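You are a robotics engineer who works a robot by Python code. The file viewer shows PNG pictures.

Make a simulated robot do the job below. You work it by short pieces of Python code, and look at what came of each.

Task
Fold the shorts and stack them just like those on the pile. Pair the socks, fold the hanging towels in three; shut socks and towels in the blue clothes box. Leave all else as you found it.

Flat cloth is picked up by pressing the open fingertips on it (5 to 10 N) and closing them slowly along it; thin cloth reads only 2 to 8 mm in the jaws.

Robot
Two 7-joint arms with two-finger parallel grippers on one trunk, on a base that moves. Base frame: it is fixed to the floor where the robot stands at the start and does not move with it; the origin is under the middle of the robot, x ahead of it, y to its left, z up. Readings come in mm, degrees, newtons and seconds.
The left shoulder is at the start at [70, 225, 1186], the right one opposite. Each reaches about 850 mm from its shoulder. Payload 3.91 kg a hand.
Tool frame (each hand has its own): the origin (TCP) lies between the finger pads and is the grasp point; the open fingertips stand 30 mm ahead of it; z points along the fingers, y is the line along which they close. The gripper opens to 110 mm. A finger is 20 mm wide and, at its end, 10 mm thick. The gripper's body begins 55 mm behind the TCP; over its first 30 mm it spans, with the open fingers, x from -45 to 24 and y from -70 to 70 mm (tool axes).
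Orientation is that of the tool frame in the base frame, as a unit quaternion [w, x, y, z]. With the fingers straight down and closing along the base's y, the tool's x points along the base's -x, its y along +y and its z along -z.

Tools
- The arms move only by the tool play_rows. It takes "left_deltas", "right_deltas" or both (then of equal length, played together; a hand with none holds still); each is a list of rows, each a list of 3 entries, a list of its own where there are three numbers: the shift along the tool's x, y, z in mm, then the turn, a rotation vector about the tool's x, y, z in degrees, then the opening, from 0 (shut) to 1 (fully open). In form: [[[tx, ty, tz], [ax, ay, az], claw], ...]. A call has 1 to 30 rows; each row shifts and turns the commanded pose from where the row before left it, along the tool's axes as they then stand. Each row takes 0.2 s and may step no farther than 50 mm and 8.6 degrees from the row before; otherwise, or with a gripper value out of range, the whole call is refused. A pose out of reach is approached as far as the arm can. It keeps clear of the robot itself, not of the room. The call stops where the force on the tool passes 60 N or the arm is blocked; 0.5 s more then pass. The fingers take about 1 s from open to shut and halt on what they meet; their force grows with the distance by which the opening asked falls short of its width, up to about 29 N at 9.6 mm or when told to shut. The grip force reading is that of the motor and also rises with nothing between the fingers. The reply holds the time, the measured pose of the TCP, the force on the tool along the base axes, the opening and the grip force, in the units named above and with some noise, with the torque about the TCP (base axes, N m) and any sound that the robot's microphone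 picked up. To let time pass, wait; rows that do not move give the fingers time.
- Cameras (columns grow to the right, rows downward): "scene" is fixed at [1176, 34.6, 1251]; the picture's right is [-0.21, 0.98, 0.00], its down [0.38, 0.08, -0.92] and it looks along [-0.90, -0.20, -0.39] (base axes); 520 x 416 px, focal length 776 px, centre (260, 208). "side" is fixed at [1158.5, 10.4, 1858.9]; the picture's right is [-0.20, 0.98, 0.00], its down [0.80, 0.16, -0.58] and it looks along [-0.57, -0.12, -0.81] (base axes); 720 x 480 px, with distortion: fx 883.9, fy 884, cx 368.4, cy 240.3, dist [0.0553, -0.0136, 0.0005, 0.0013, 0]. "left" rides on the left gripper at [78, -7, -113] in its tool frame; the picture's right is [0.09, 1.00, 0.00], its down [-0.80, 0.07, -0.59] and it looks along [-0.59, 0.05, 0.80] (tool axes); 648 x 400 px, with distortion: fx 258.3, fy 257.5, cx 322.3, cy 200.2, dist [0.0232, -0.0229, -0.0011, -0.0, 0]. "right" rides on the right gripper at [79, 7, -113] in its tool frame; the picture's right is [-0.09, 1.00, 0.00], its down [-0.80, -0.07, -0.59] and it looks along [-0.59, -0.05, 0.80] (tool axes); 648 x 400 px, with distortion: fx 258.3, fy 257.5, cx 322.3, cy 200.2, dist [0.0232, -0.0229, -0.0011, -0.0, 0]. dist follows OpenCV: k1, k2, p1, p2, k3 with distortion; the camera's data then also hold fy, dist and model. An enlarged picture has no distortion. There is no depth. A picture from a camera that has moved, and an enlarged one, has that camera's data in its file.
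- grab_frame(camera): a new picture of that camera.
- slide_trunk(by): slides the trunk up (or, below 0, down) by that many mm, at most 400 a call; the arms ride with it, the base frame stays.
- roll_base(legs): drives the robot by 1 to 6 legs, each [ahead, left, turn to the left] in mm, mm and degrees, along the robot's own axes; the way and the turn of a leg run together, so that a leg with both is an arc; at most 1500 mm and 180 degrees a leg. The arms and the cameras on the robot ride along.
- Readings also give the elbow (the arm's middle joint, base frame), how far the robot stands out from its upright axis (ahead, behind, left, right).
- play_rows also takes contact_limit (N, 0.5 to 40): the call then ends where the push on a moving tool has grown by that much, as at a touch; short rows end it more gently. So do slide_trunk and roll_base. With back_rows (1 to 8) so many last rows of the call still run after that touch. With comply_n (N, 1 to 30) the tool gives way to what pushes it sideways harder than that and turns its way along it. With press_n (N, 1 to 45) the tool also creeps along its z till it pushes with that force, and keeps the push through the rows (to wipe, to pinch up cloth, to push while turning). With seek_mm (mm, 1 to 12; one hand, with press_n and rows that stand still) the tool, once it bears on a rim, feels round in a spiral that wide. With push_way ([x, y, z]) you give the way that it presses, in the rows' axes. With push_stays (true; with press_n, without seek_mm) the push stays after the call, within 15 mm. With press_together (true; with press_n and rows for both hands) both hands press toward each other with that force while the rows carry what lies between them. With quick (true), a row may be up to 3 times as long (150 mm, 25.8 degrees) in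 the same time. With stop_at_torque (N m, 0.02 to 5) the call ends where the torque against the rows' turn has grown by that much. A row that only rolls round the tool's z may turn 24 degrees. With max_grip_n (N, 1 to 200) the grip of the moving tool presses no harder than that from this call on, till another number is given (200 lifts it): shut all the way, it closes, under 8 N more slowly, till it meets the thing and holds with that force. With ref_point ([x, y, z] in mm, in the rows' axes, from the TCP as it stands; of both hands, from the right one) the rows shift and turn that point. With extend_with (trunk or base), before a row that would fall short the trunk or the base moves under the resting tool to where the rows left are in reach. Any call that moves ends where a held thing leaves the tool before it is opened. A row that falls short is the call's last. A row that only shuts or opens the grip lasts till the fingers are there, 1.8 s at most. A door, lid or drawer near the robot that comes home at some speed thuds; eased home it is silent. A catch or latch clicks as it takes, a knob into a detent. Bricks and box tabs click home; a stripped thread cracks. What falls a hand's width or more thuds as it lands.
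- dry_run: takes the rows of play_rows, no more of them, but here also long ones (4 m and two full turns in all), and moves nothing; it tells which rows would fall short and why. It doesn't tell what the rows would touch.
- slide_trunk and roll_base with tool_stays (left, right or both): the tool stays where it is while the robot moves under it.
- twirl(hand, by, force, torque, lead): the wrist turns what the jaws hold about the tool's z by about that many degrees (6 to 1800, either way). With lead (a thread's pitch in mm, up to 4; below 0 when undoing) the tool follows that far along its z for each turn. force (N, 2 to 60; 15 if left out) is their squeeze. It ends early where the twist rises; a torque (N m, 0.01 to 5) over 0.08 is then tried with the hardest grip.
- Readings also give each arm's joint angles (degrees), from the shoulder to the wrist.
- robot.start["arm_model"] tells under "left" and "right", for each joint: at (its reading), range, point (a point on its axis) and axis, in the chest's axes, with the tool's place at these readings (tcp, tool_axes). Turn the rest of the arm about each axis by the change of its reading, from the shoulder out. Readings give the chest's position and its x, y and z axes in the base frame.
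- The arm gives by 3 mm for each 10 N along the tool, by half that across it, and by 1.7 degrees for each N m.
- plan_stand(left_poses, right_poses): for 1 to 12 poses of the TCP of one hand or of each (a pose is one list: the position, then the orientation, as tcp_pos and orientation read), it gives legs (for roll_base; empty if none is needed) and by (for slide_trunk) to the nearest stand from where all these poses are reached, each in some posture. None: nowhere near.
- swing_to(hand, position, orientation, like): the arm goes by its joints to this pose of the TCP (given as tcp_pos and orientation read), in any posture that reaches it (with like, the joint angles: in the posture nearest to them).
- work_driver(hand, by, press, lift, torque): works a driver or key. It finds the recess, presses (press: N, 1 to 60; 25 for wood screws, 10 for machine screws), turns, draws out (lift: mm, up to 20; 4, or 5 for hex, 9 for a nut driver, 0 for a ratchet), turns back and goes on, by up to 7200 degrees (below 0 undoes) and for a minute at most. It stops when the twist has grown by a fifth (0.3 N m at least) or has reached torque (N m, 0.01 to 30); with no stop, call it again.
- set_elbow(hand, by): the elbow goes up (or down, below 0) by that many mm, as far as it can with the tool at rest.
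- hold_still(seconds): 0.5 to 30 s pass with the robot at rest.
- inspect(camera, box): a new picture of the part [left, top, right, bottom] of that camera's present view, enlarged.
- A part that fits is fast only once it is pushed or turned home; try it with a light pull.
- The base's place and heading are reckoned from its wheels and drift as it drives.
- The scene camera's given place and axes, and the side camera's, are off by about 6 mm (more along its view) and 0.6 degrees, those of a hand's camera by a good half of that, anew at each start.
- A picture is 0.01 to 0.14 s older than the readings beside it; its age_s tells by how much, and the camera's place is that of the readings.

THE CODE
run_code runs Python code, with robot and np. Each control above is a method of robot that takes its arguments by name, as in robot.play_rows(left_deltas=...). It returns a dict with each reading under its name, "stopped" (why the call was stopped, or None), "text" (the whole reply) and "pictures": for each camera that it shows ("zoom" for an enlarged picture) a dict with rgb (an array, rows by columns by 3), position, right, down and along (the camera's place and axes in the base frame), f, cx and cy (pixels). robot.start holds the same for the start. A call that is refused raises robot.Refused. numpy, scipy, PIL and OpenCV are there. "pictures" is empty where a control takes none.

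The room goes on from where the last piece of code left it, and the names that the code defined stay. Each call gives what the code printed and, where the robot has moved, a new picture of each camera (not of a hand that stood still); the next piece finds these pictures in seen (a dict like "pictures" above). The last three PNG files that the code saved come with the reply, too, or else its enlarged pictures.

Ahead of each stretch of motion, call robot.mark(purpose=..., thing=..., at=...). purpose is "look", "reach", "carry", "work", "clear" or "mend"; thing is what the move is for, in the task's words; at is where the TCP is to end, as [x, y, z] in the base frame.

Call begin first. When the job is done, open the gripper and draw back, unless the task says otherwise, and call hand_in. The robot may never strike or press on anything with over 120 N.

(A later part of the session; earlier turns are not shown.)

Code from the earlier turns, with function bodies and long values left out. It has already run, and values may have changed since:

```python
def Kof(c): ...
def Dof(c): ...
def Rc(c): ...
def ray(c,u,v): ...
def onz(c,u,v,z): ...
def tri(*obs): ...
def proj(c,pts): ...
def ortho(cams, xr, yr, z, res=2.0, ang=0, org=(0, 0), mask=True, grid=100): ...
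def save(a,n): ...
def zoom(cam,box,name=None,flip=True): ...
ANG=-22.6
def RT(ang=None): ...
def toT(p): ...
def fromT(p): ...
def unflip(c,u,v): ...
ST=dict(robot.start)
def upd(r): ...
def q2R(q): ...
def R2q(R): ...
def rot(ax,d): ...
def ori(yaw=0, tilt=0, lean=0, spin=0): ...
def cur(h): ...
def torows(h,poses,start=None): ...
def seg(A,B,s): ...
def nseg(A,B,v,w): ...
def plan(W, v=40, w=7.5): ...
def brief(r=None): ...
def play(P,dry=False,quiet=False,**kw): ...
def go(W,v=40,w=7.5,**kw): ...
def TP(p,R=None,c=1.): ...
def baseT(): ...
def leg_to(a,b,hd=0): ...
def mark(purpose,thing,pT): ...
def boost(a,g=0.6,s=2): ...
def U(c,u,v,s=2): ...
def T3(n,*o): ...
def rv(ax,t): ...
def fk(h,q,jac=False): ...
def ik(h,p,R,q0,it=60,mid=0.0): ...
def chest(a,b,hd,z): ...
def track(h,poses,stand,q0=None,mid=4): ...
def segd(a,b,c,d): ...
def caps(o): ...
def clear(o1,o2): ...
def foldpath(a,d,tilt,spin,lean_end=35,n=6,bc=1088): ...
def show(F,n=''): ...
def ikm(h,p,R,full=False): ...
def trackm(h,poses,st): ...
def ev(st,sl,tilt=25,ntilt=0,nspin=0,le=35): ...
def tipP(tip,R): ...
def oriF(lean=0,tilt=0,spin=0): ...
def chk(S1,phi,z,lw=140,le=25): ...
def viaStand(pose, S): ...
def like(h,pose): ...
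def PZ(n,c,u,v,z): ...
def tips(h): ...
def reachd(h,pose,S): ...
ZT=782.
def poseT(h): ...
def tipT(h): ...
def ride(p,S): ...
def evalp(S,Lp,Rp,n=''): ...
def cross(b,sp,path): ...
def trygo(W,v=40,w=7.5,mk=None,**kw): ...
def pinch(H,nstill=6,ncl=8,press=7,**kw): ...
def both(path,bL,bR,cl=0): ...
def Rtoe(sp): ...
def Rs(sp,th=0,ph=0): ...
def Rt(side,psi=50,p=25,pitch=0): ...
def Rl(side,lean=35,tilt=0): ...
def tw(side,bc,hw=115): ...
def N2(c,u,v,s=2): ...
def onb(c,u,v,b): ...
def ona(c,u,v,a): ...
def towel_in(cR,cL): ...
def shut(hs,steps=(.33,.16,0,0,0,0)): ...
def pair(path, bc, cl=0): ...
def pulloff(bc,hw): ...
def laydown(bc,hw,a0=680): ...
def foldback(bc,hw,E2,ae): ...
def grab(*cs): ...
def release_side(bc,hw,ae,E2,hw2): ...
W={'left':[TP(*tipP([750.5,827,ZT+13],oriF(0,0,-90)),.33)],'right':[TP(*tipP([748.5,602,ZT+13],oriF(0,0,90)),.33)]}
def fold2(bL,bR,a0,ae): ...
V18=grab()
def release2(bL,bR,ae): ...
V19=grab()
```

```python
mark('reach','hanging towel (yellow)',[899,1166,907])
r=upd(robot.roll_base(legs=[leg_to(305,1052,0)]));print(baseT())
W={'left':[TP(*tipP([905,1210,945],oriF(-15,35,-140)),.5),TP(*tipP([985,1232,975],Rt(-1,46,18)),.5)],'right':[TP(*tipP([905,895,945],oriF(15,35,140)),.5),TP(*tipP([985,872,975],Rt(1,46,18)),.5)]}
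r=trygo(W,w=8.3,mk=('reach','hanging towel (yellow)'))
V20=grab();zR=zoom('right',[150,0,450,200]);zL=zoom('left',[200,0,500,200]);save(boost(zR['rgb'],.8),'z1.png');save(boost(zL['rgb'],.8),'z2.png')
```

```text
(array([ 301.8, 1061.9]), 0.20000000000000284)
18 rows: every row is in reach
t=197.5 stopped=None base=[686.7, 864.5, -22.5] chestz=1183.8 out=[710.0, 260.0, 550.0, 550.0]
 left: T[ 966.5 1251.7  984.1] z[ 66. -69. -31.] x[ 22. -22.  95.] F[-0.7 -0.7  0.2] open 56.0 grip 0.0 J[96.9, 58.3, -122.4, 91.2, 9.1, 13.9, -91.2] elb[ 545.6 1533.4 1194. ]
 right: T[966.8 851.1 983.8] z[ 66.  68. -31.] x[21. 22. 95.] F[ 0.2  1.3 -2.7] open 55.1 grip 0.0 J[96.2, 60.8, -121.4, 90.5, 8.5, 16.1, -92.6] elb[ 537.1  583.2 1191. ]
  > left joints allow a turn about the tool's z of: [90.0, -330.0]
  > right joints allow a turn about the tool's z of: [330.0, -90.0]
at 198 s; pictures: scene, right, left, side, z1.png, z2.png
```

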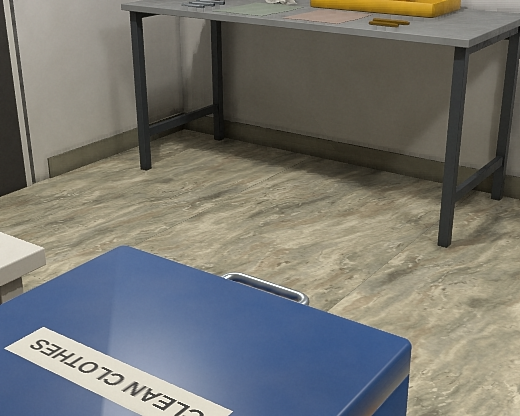

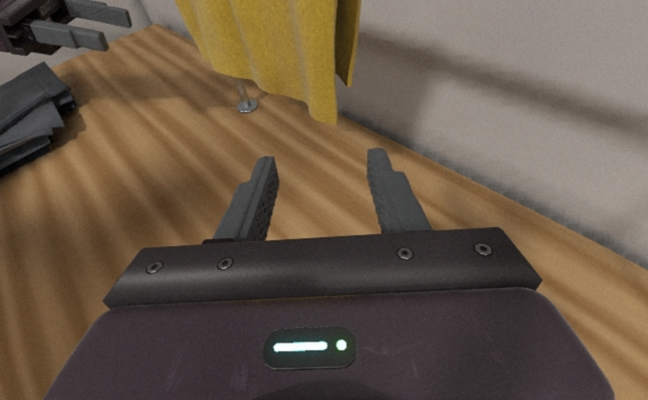

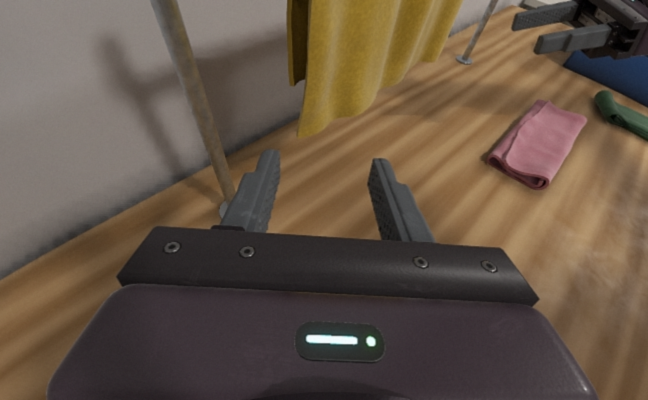

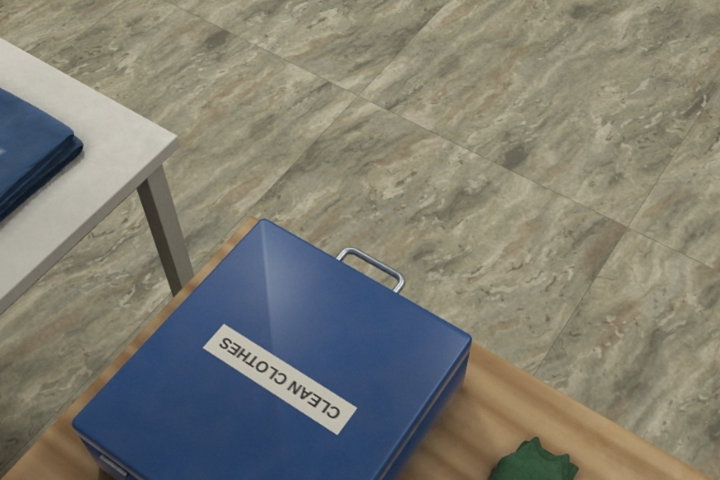

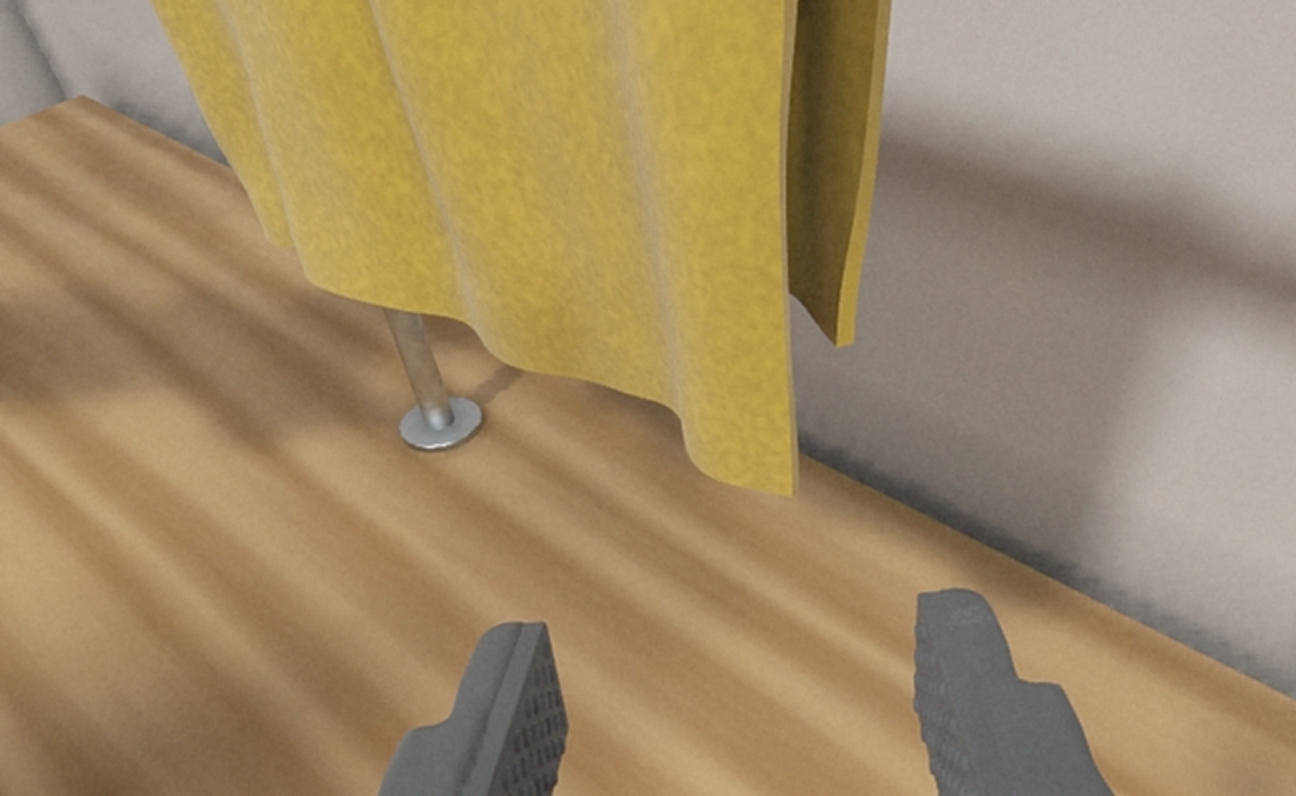

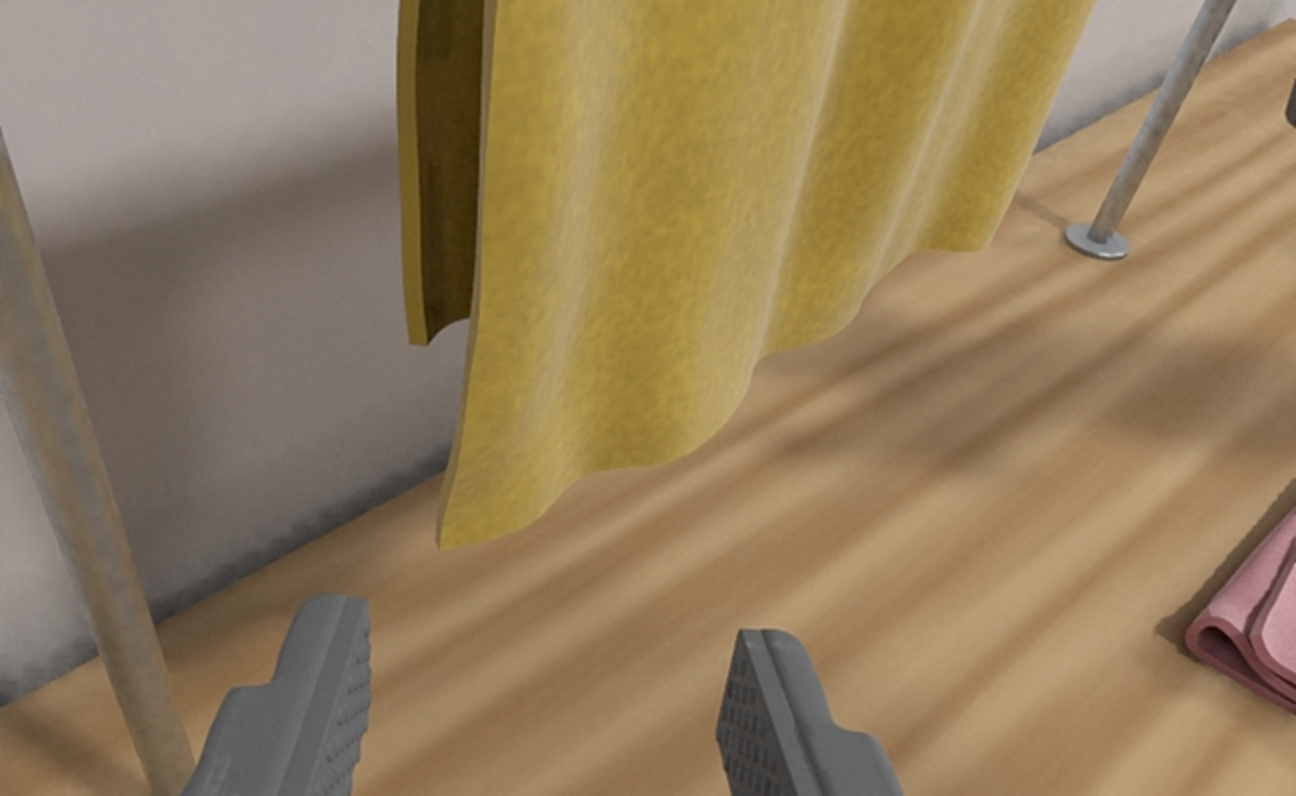

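```python
yR=T3('front R',N2(zR,795,496),N2(zL,987,249));yL=T3('front L',N2(zL,440,549),N2(zR,272,243))
PZ('front R',*N2(zR,795,496),927);PZ('front L',*N2(zL,440,549),927);PZ('back R',*N2(zR,845,346),966);PZ('back L',*N2(zL,420,345),966)
PZ('footL',*N2(zR,441,424),785);PZ('footR',*N2(zL,1097,241),785)
```

```text
front R [1059.2  931.4  927.7] [4.5 4.5]
front L [1059.4 1185.7  922.1] [1.1 1.1]
front R [1066.   934.6  927. ]
front L [1056.8 1188.9  927. ]
back R [1075.3  926.2  966. ]
back L [1076.1 1178.2  966. ]
footL [1124.3 1244.   785. ]
footR [1132.4  536.3  785. ]
at 198 s; pictures: none, as the robot has not moved
```

```python
W=towel_in(np.array([1062,933,925.]),np.array([1058,1187,924.]))
r=trygo(W,v=[25,15],mk=('reach','hanging towel (yellow, lower corners)'));print(tips('left'),tips('right'))
V21=grab()
save(np.hstack([boost(zoom('left',[220,60,420,230])['rgb'],.8,s=1),boost(zoom('right',[220,60,420,230])['rgb'],.8,s=1)]),'z1.png')
```

```text
8 rows: every row is in reach
t=200.3 stopped=None base=[686.7, 864.5, -22.5] chestz=1183.8 out=[790.0, 260.0, 460.0, 460.0]
 left: T[1047.2 1182.1  947.3] z[ 63. -75. -21.] x[ 13. -17.  98.] F[ 0.6 -1.8 -0.4] open 56.0 grip 0.1 J[81.9, 36.3, -114.6, 62.7, 19.1, 21.2, -87.7] elb[ 622.7 1449.6 1140. ]
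 right: T[1049.8  937.9  947.7] z[ 62.  75. -21.] x[14. 16. 98.] F[ 1.9  1.5 -2.1] open 55.1 grip 0.1 J[81.3, 36.7, -113.2, 62.0, 18.1, 22.4, -87.7] elb[ 623.5  672.2 1138. ]
  > left joints allow a turn about the tool's z of: [110.0, -360.0]
  > right joints allow a turn about the tool's z of: [360.0, -110.0]
[array([1087.6, 1177.7,  941.2]), array([1044.7, 1141.7,  940.7])] [array([1047.4,  978. ,  941.5]), array([1089.7,  942.8,  941.2])]
at 200 s; pictures: scene, right, left, side, z1.png
```

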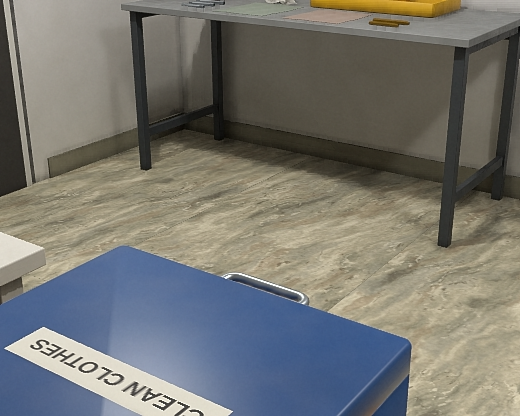

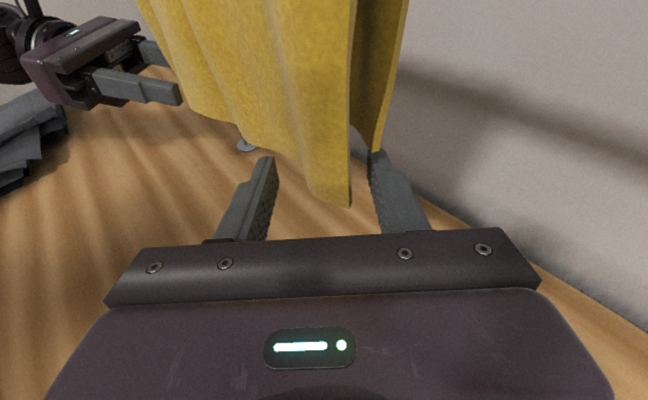

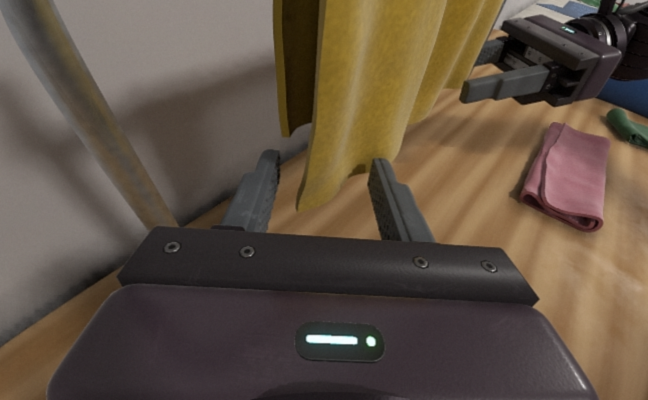

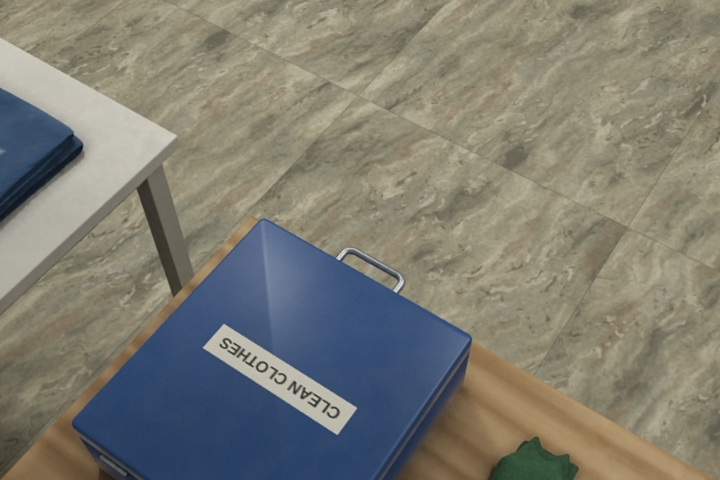

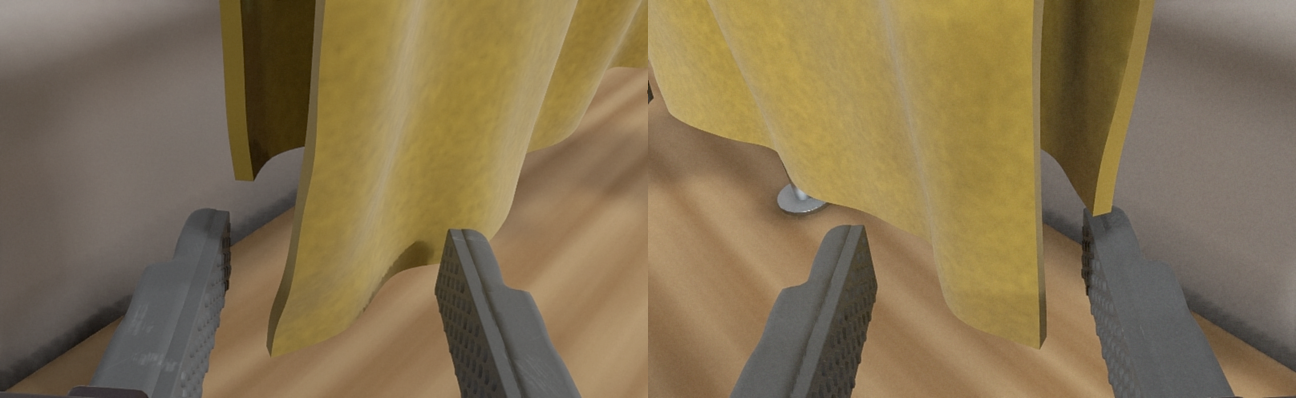

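```python
T3('front L',(V21['left'],299,210),N2(zL,440,549));T3('front R',(V21['right'],349,207),N2(zR,795,496));T3('back R',(V21['right'],376,152),N2(zR,845,346))
mark('work','hanging towel (yellow, grip the corners)',poseT('left')[0])
r=shut(('left','right'))
save(np.hstack([boost(zoom('left',[220,60,420,230])['rgb'],.8,s=1),boost(zoom('right',[220,60,420,230])['rgb'],.8,s=1)]),'z1.png')
```

```text
front L [1066.2 1180.1  915.8] [0.2 0.2]
front R [1064.7  933.5  928.4] [0.1 0.1]
back R [1081.8  931.1  961.2] [0.6 0.6]
t=208.6 stopped=None base=[686.7, 864.5, -22.5] chestz=1183.8 out=[780.0, 260.0, 460.0, 460.0]
 left: T[1046.9 1181.3  947.4] z[ 63. -75. -21.] x[ 13. -16.  98.] F[ 1.  -1.1 -0.1] open 3.2 grip 21.9 J[81.6, 36.3, -114.3, 62.7, 19.3, 21.3, -87.6] elb[ 622.7 1449.6 1139. ]
 right: T[1050.1  937.9  947.8] z[ 63.  75. -21.] x[14. 16. 98.] F[ 1.5  2.6 -2.3] open 8.7 grip 29.5 J[81.2, 36.7, -113.1, 62.0, 18.1, 22.4, -87.8] elb[ 623.5  672.2 1138. ]
  > left joints allow a turn about the tool's z of: [110.0, -360.0]
  > right joints allow a turn about the tool's z of: [360.0, -110.0]
at 209 s; pictures: scene, right, left, side, z1.png
```

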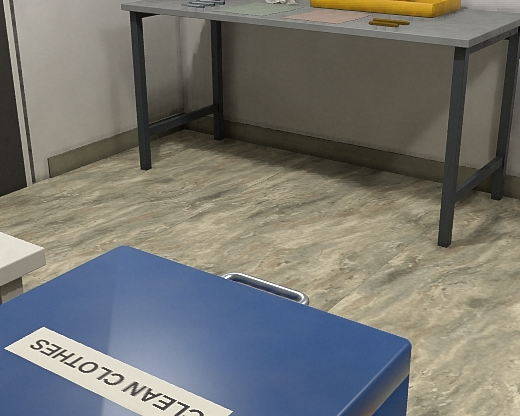

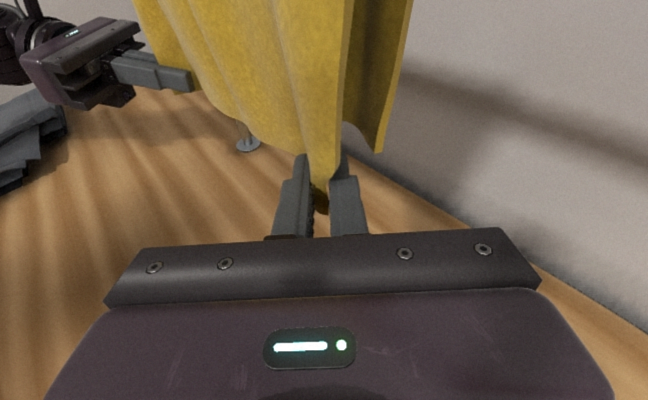

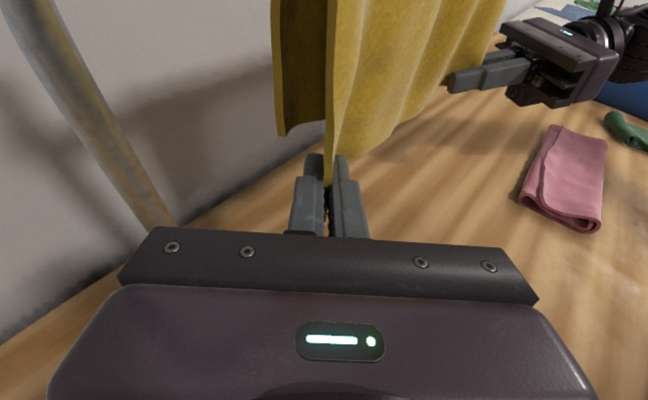

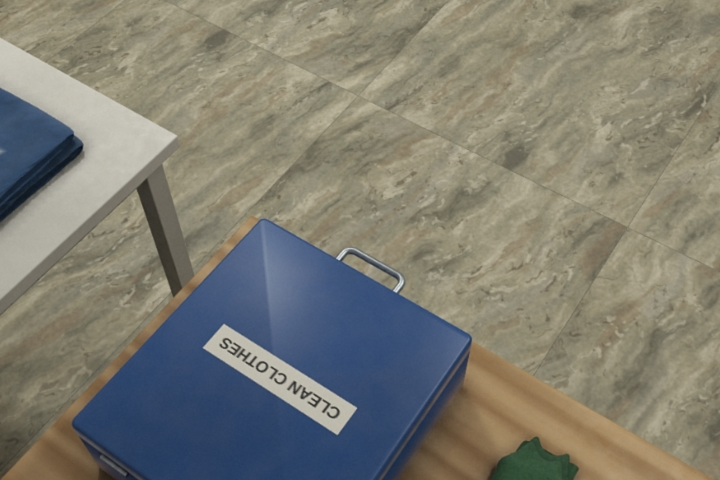

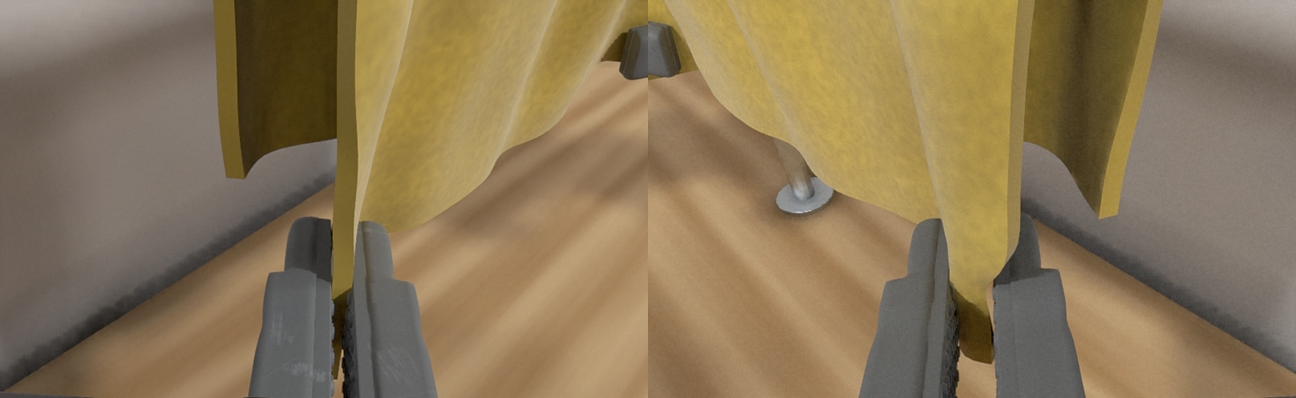

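```python
bcY=1060
r=trygo(pulloff(bcY,98),v=[14,20,24,24,22],mk=('carry','hanging towel (yellow, off the rail)'))
```

```text
19 rows: every row is in reach
t=213.7 stopped=None base=[686.7, 864.5, -22.5] chestz=1184.1 out=[560.0, 260.0, 550.0, 560.0]
 left: T[ 775.  1180.1 1122.9] z[ 14. -63. -76.] x[99.  9. 11.] F[ 1.7 -1.3 -0.2] open 3.2 grip 21.3 J[128.2, 60.6, -108.7, 114.7, -52.4, 34.8, -15.2] elb[ 506.5 1538.8 1281. ]
 right: T[ 773.6  938.8 1121.8] z[ 14.  64. -76.] x[99. -9. 11.] F[ 1.7  1.  -1.9] open 7.5 grip 26.7 J[127.8, 62.1, -108.2, 115.3, -52.8, 34.7, -16.1] elb[ 503.7  580.1 1275. ]
  > left joints allow a turn about the tool's z of: [160.0, -190.0]
  > right joints allow a turn about the tool's z of: [190.0, -160.0]
at 214 s; pictures: scene, right, left, side
```

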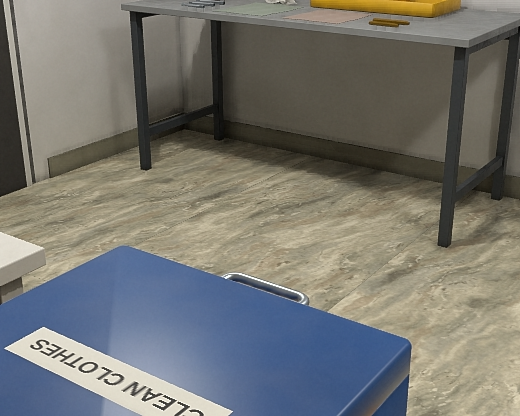

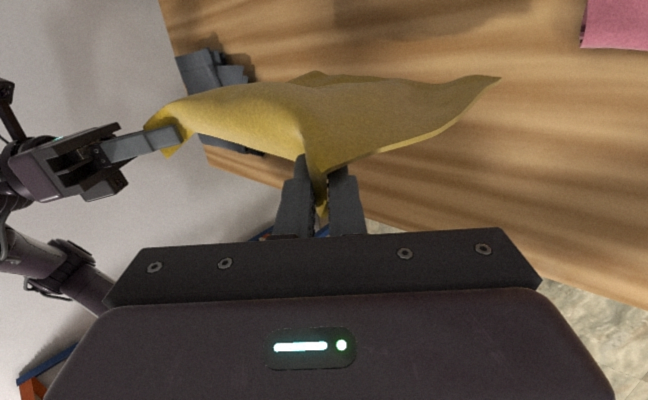

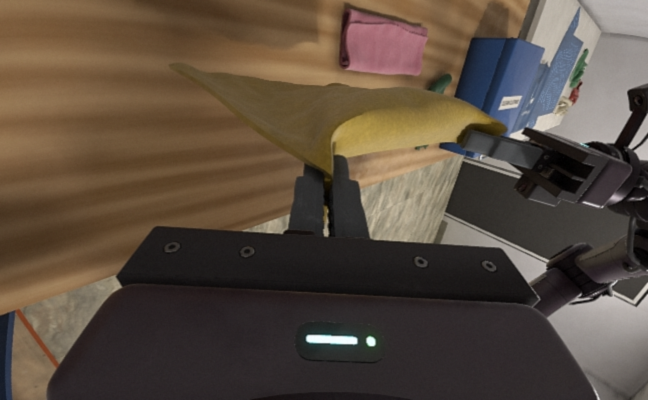

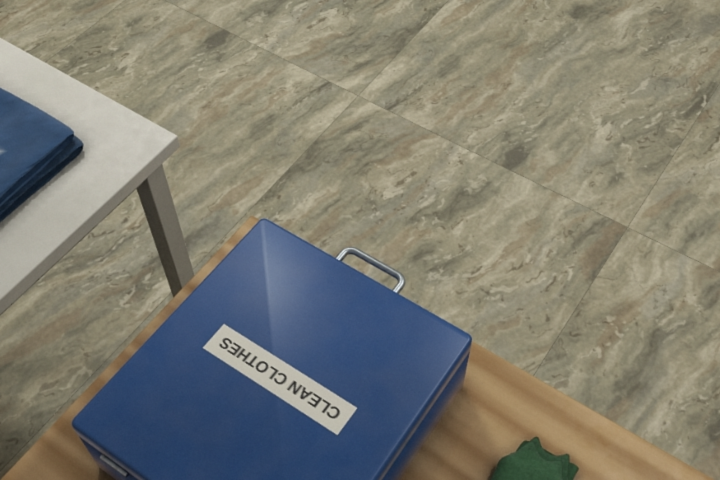

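```python
upd(robot.hold_still(seconds=2))
g=grab();print(onb(g['left'],175,125,bcY+139));save(np.hstack([g['left']['rgb'],g['right']['rgb']]),'z1.png')
r=trygo(laydown(bcY,103),v=[20,14,18,22,22,20],mk=('work','towel (yellow, lay two thirds flat)'))
V22=grab()
save(np.hstack([ortho([V22['left']],(660,1000),(880,1240),786,.6,ang=ANG,grid=50),ortho([V22['right']],(660,1000),(880,1240),786,.6,ang=ANG,grid=50)]),'o.png')
```

```text
[ 766.2 1199.   915.7]
23 rows: every row is in reach
t=224.7 stopped=None base=[686.7, 864.5, -22.5] chestz=1184.7 out=[680.0, 260.0, 490.0, 490.0]
 left: T[ 904.7 1181.7  910.2] z[ 14. -63. -76.] x[99.  9. 11.] F[ 0.1 -1.2  0.8] open 3.2 grip 21.2 J[99.9, 41.5, -119.1, 83.2, -30.7, 30.4, -32.0] elb[ 608.7 1473.  1216. ]
 right: T[905.7 937.5 910.2] z[ 14.  64. -76.] x[99. -9. 11.] F[ 1.4  3.6 -0.9] open 7.5 grip 26.9 J[99.2, 42.4, -118.0, 83.0, -31.9, 30.4, -33.1] elb[ 607.9  647.3 1213. ]
  > left joints allow a turn about the tool's z of: [160.0, -230.0]
  > right joints allow a turn about the tool's z of: [230.0, -150.0]
at 225 s; pictures: scene, right, left, side, z1.png, o.png
```

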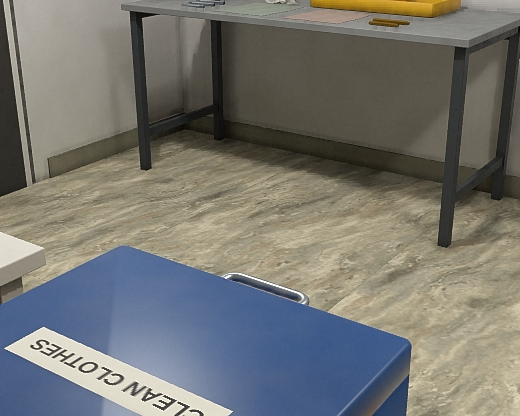

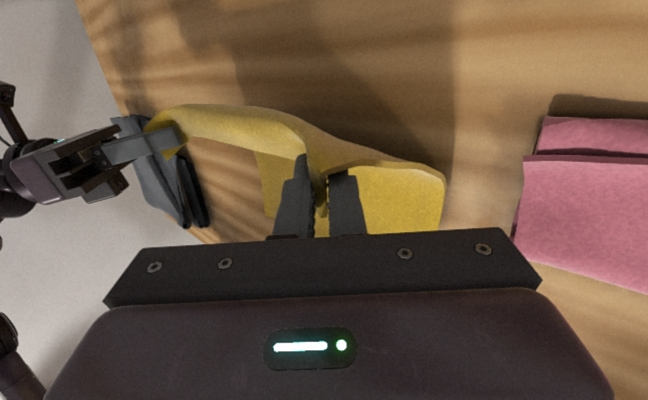

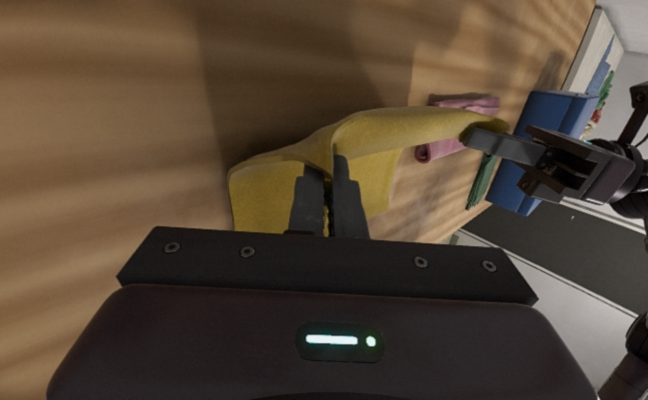

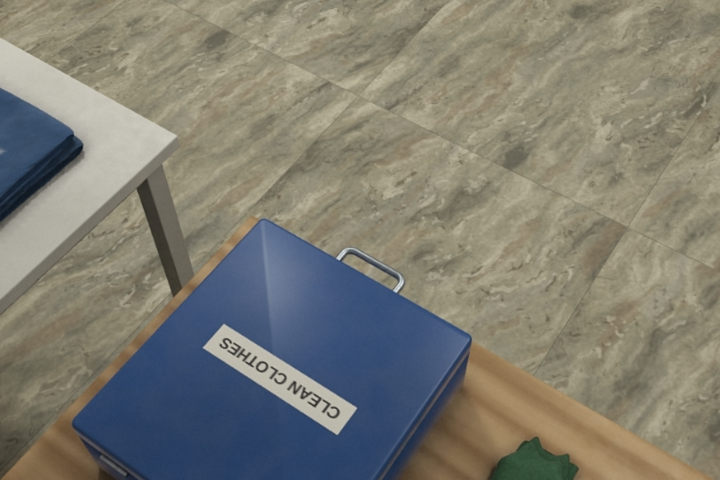

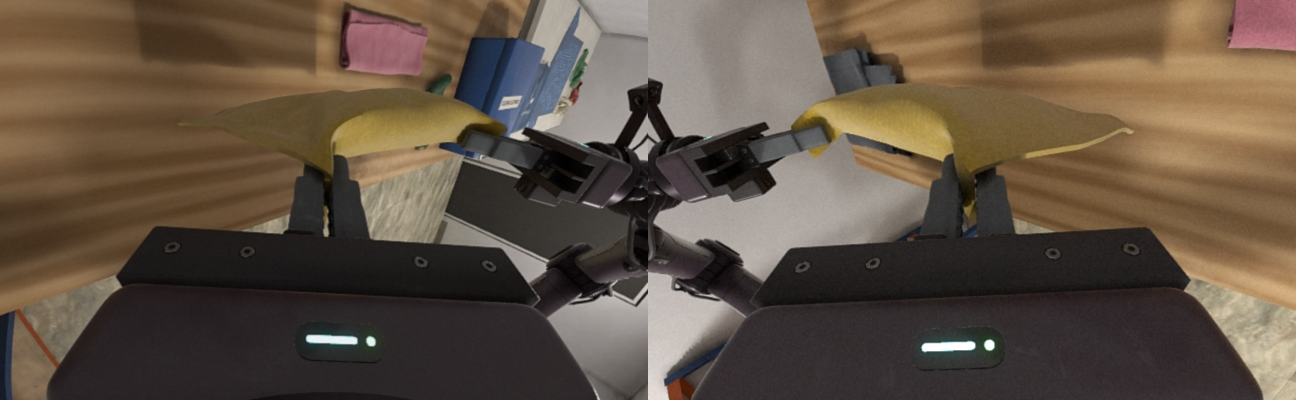

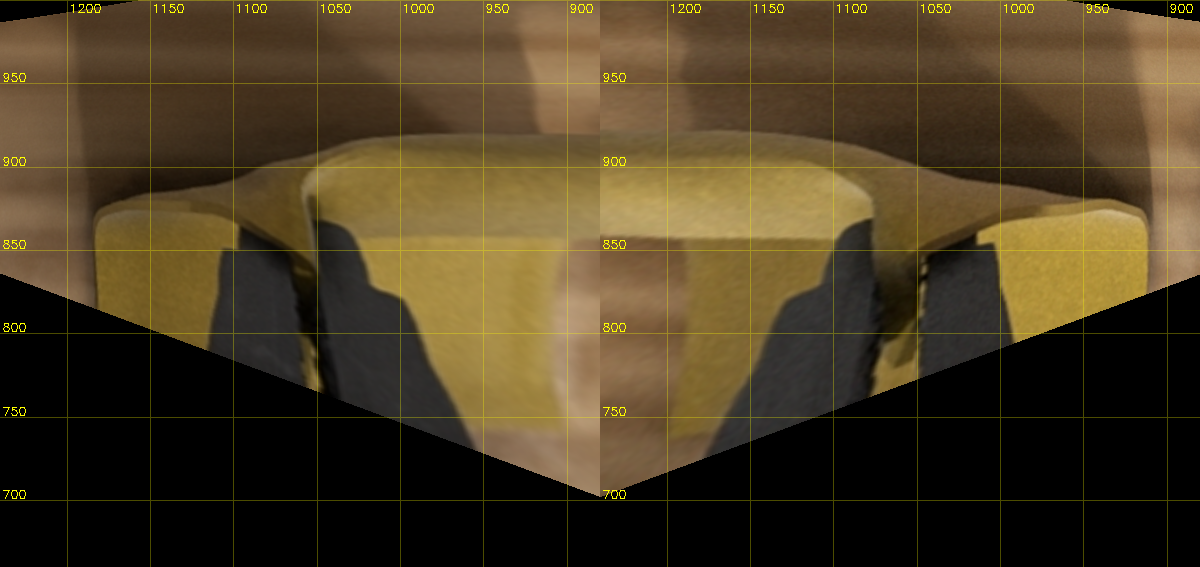

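```python
r=trygo(foldback(1057,102,741,862),v=[14,14,14,12],mk=('work','towel (yellow, first fold)'))
V23=grab()
save(np.hstack([ortho([V23['left']],(690,970),(880,1240),788,.6,ang=ANG,grid=50),ortho([V23['right']],(690,970),(880,1240),788,.6,ang=ANG,grid=50)]),'o.png')
```

```text
12 rows: every row is in reach
t=227.6 stopped=None base=[686.7, 864.5, -22.5] chestz=1185.7 out=[660.0, 260.0, 480.0, 490.0]
 left: T[ 861.8 1179.9  825. ] z[ -0. -70. -72.] x[100.  -0.  -0.] F[ 0.3 -1.5  0. ] open 3.2 grip 21.1 J[88.6, 40.3, -120.2, 78.8, -25.5, 36.0, -37.7] elb[ 614.1 1467.7 1170. ]
 right: T[860.6 933.9 825.6] z[  0.  70. -72.] x[100.  -1.   0.] F[ 2.5  1.  -1.9] open 7.5 grip 27.1 J[89.2, 41.9, -121.0, 79.6, -24.9, 36.3, -37.8] elb[ 610.3  649.4 1172. ]
  > left joints allow a turn about the tool's z of: [150.0, -240.0]
  > right joints allow a turn about the tool's z of: [240.0, -150.0]
at 228 s; pictures: scene, right, left, side, o.png
```

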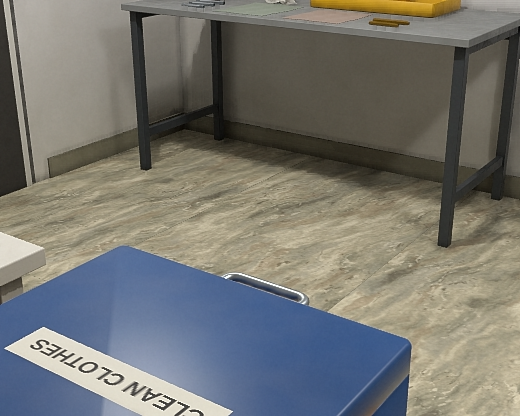

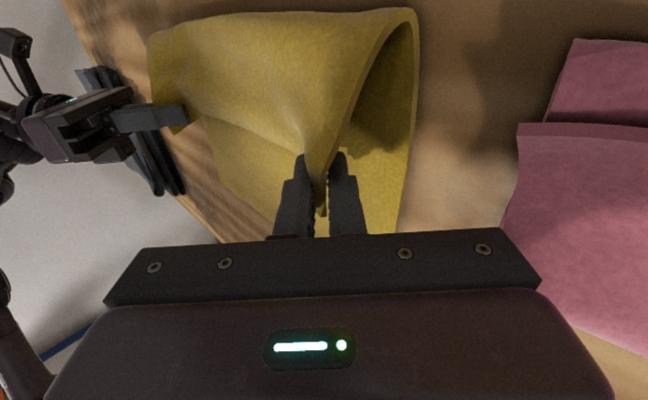

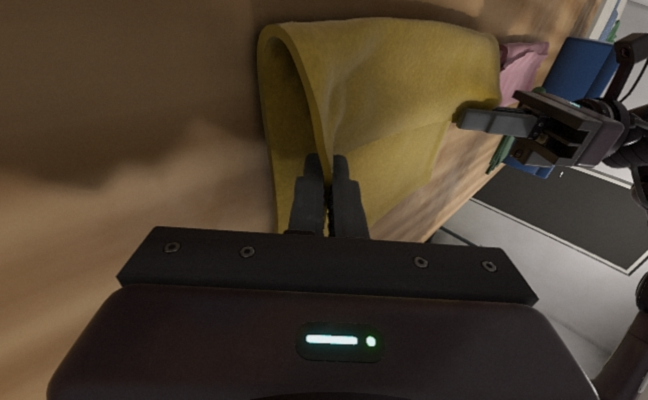

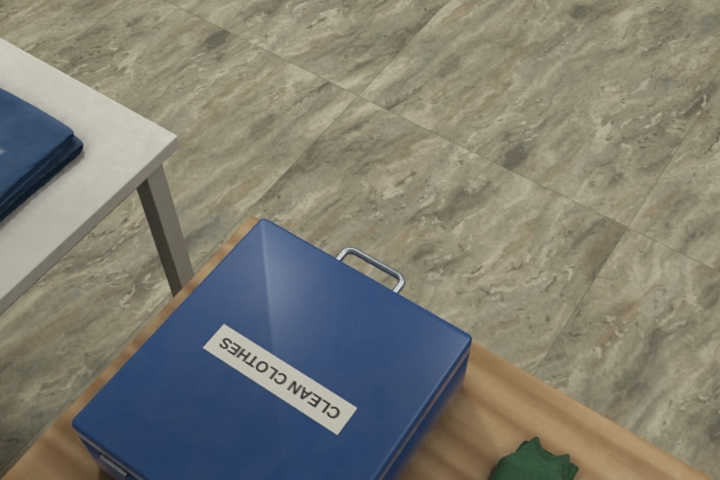

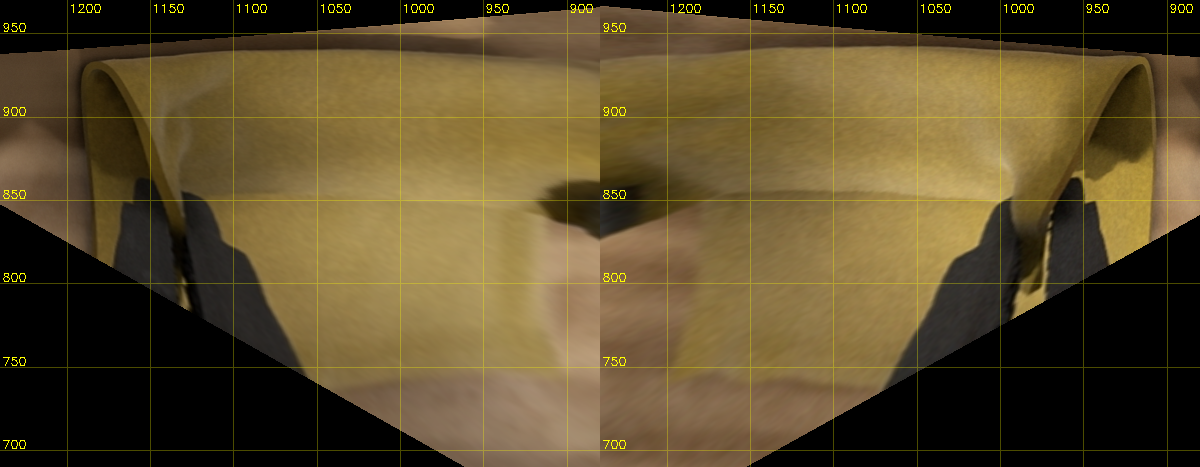

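```python
W=release_side(1057,102,862,741,112)
W['left'][-1]=TP(*tipP([758,1162,ZT+62],oriF(0,0,-90)),.33);W['right'][-1]=TP(*tipP([758,937,ZT+62],oriF(0,0,90)),.33)
W['right'][1]=W['right'][1][:2]+(.2,);W['right'][2]=W['right'][2][:2]+(.24,);W['right'][3]=(W['right'][3][0]+fromT([0,-8,0]),W['right'][3][1],.26)
r=trygo(W,v=[5,2,5,14,30,30],w=8.3,mk=('reach','towel (yellow, near edge)'))
V24=grab()
save(np.hstack([ortho([V24['left']],(690,970),(880,1240),786,.6,ang=ANG,grid=50),ortho([V24['right']],(690,970),(880,1240),786,.6,ang=ANG,grid=50)]),'o.png')
```

```text
24 rows: every row is in reach
t=232.9 stopped=None base=[686.7, 864.5, -22.5] chestz=1185.5 out=[510.0, 260.0, 420.0, 440.0]
 left: T[ 758.1 1162.9  874.2] z[   0.   -1. -100.] x[ -0. 100.  -1.] F[0.  0.8 0.5] open 36.0 grip 0.0 J[100.8, 28.5, -112.1, 103.4, -71.1, 5.2, 73.9] elb[ 643.1 1413.7 1229. ]
 right: T[758.9 936.5 873.8] z[   0.    0. -100.] x[  -0. -100.   -0.] F[ 0.1  0.6 -0.5] open 34.5 grip 0.1 J[101.9, 32.4, -113.6, 105.0, -70.7, 5.0, 71.6] elb[ 634.8  692.1 1232. ]
  > left joints allow a turn about the tool's z of: [260.0, -100.0]
  > right joints allow a turn about the tool's z of: [100.0, -250.0]
at 233 s; pictures: scene, right, left, side, o.png
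```

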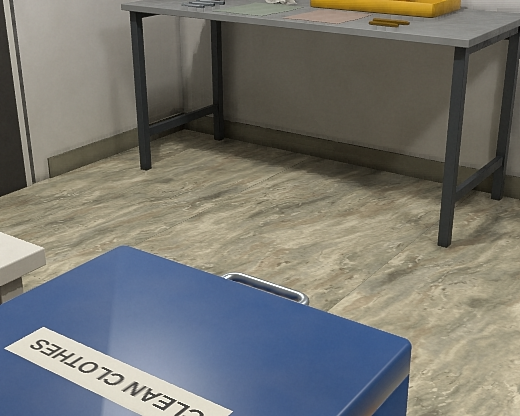

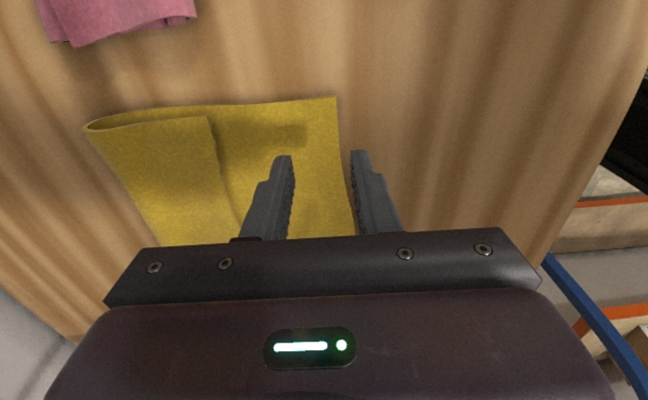

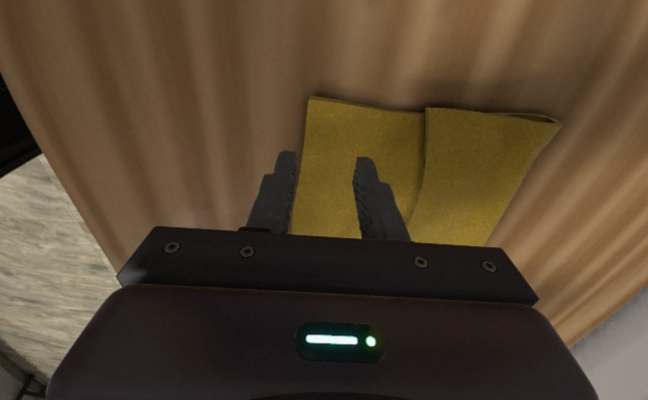

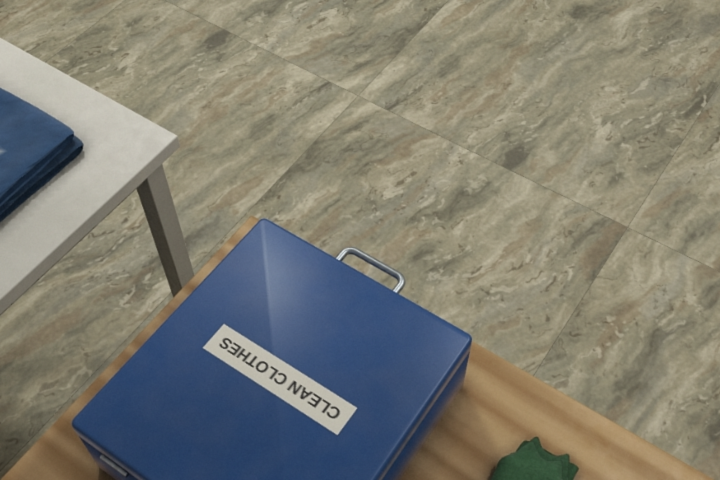

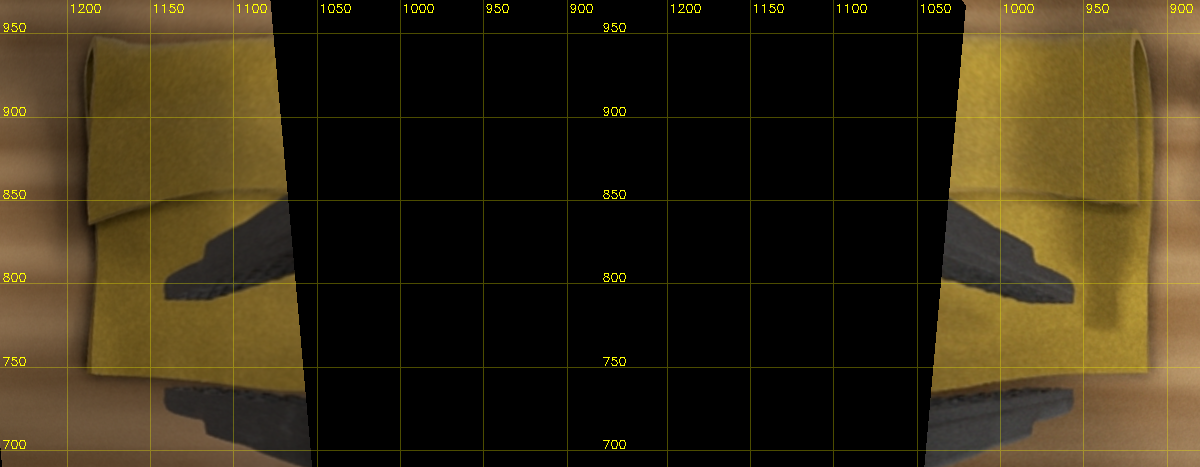

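```python
W={'left':[TP(*tipP([761,1161,ZT+13],oriF(0,0,-90)),.33)],'right':[TP(*tipP([762.5,938,ZT+13],oriF(0,0,90)),.33)]}
r=trygo(W,v=16,mk=('reach','towel (yellow, near edge)'),quiet=True)
mark('work','towel (yellow, pinch the near edge)',[775,1161,ZT+31])
r=pinch({'left':([0,0,0],[14,0,0]),'right':([0,0,0],[14,0,0])},nstill=6,ncl=4,press=7);print(tips('left'),tips('right'))
def fold2(bL,bR,a0,ae,t=-11):
    d=ae-a0
    return both([(a0+2,ZT+14,0,0),(a0+.12*d,ZT+38,.15*t,0),(a0+.34*d,ZT+56,.35*t,0),(a0+.62*d,ZT+57,.6*t,0),(a0+.87*d,ZT+42,.87*t,0),(ae,ZT+21,t,0)],bL,bR)
if min(ST['left_opening'],ST['right_opening'])>2.5:
    r=trygo(fold2(1161,938,776,893),v=[8,14,15,16,16,12],mk=('work','towel (yellow, second fold)'))
save(np.hstack([boost(zoom('left',[200,60,450,230])['rgb'],.8,s=1),boost(zoom('right',[200,60,450,230])['rgb'],.8,s=1)]),'z1.png')
```

```text
4 rows: every row is in reach
t=237.3 stopped=None base=[686.7, 864.5, -22.5] chestz=1185.6 out=[530.0, 260.0, 410.0, 430.0]
 left: T[ 774.  1160.4  813.5] z[  -0.   -0. -100.] x[  1. 100.  -0.] F[-1.5  0.5  6.5] open 6.1 grip 3.3 J[93.5, 24.6, -115.1, 94.1, -66.0, 1.4, 68.7] elb[ 653.9 1395.5 1194. ]
 right: T[775.1 938.7 813.2] z[   0.   -0. -100.] x[   0. -100.    0.] F[-4.6  1.6  7.5] open 7.5 grip 3.8 J[94.3, 28.3, -116.4, 95.8, -65.6, 1.1, 66.9] elb[ 648.6  710.9 1197. ]
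  > left joints allow a turn about the tool's z of: [250.0, -110.0]
  > right joints allow a turn about the tool's z of: [110.0, -250.0]
[array([ 770.9, 1160.3,  783.5]), array([ 777. , 1160.3,  783.5])] [array([778.9, 938.6, 783.2]), array([771.4, 938.6, 783.2])]
16 rows: every row is in reach
t=241.7 stopped=None base=[686.7, 864.5, -22.5] chestz=1183.7 out=[690.0, 260.0, 290.0, 300.0]
 left: T[ 899.4 1161.7  829.2] z[-19.   1. -98.] x[ -0. 100.   1.] F[ 1.  -0.8  1. ] open 3.8 grip 29.0 J[91.3, -3.4, -130.9, 36.8, -73.3, 39.6, 41.8] elb[ 673.7 1254.2 1178. ]
 right: T[899.4 938.3 828.9] z[-19.   0. -98.] x[   1. -100.   -0.] F[1.  1.1 1.4] open 4.1 grip 28.7 J[92.4, 1.2, -130.2, 40.9, -72.3, 38.5, 41.0] elb[ 675.9  845.6 1183. ]
  > left joints allow a turn about the tool's z of: [230.0, -140.0]
  > right joints allow a turn about the tool's z of: [140.0, -230.0]
at 242 s; pictures: scene, right, left, side, z1.png
```

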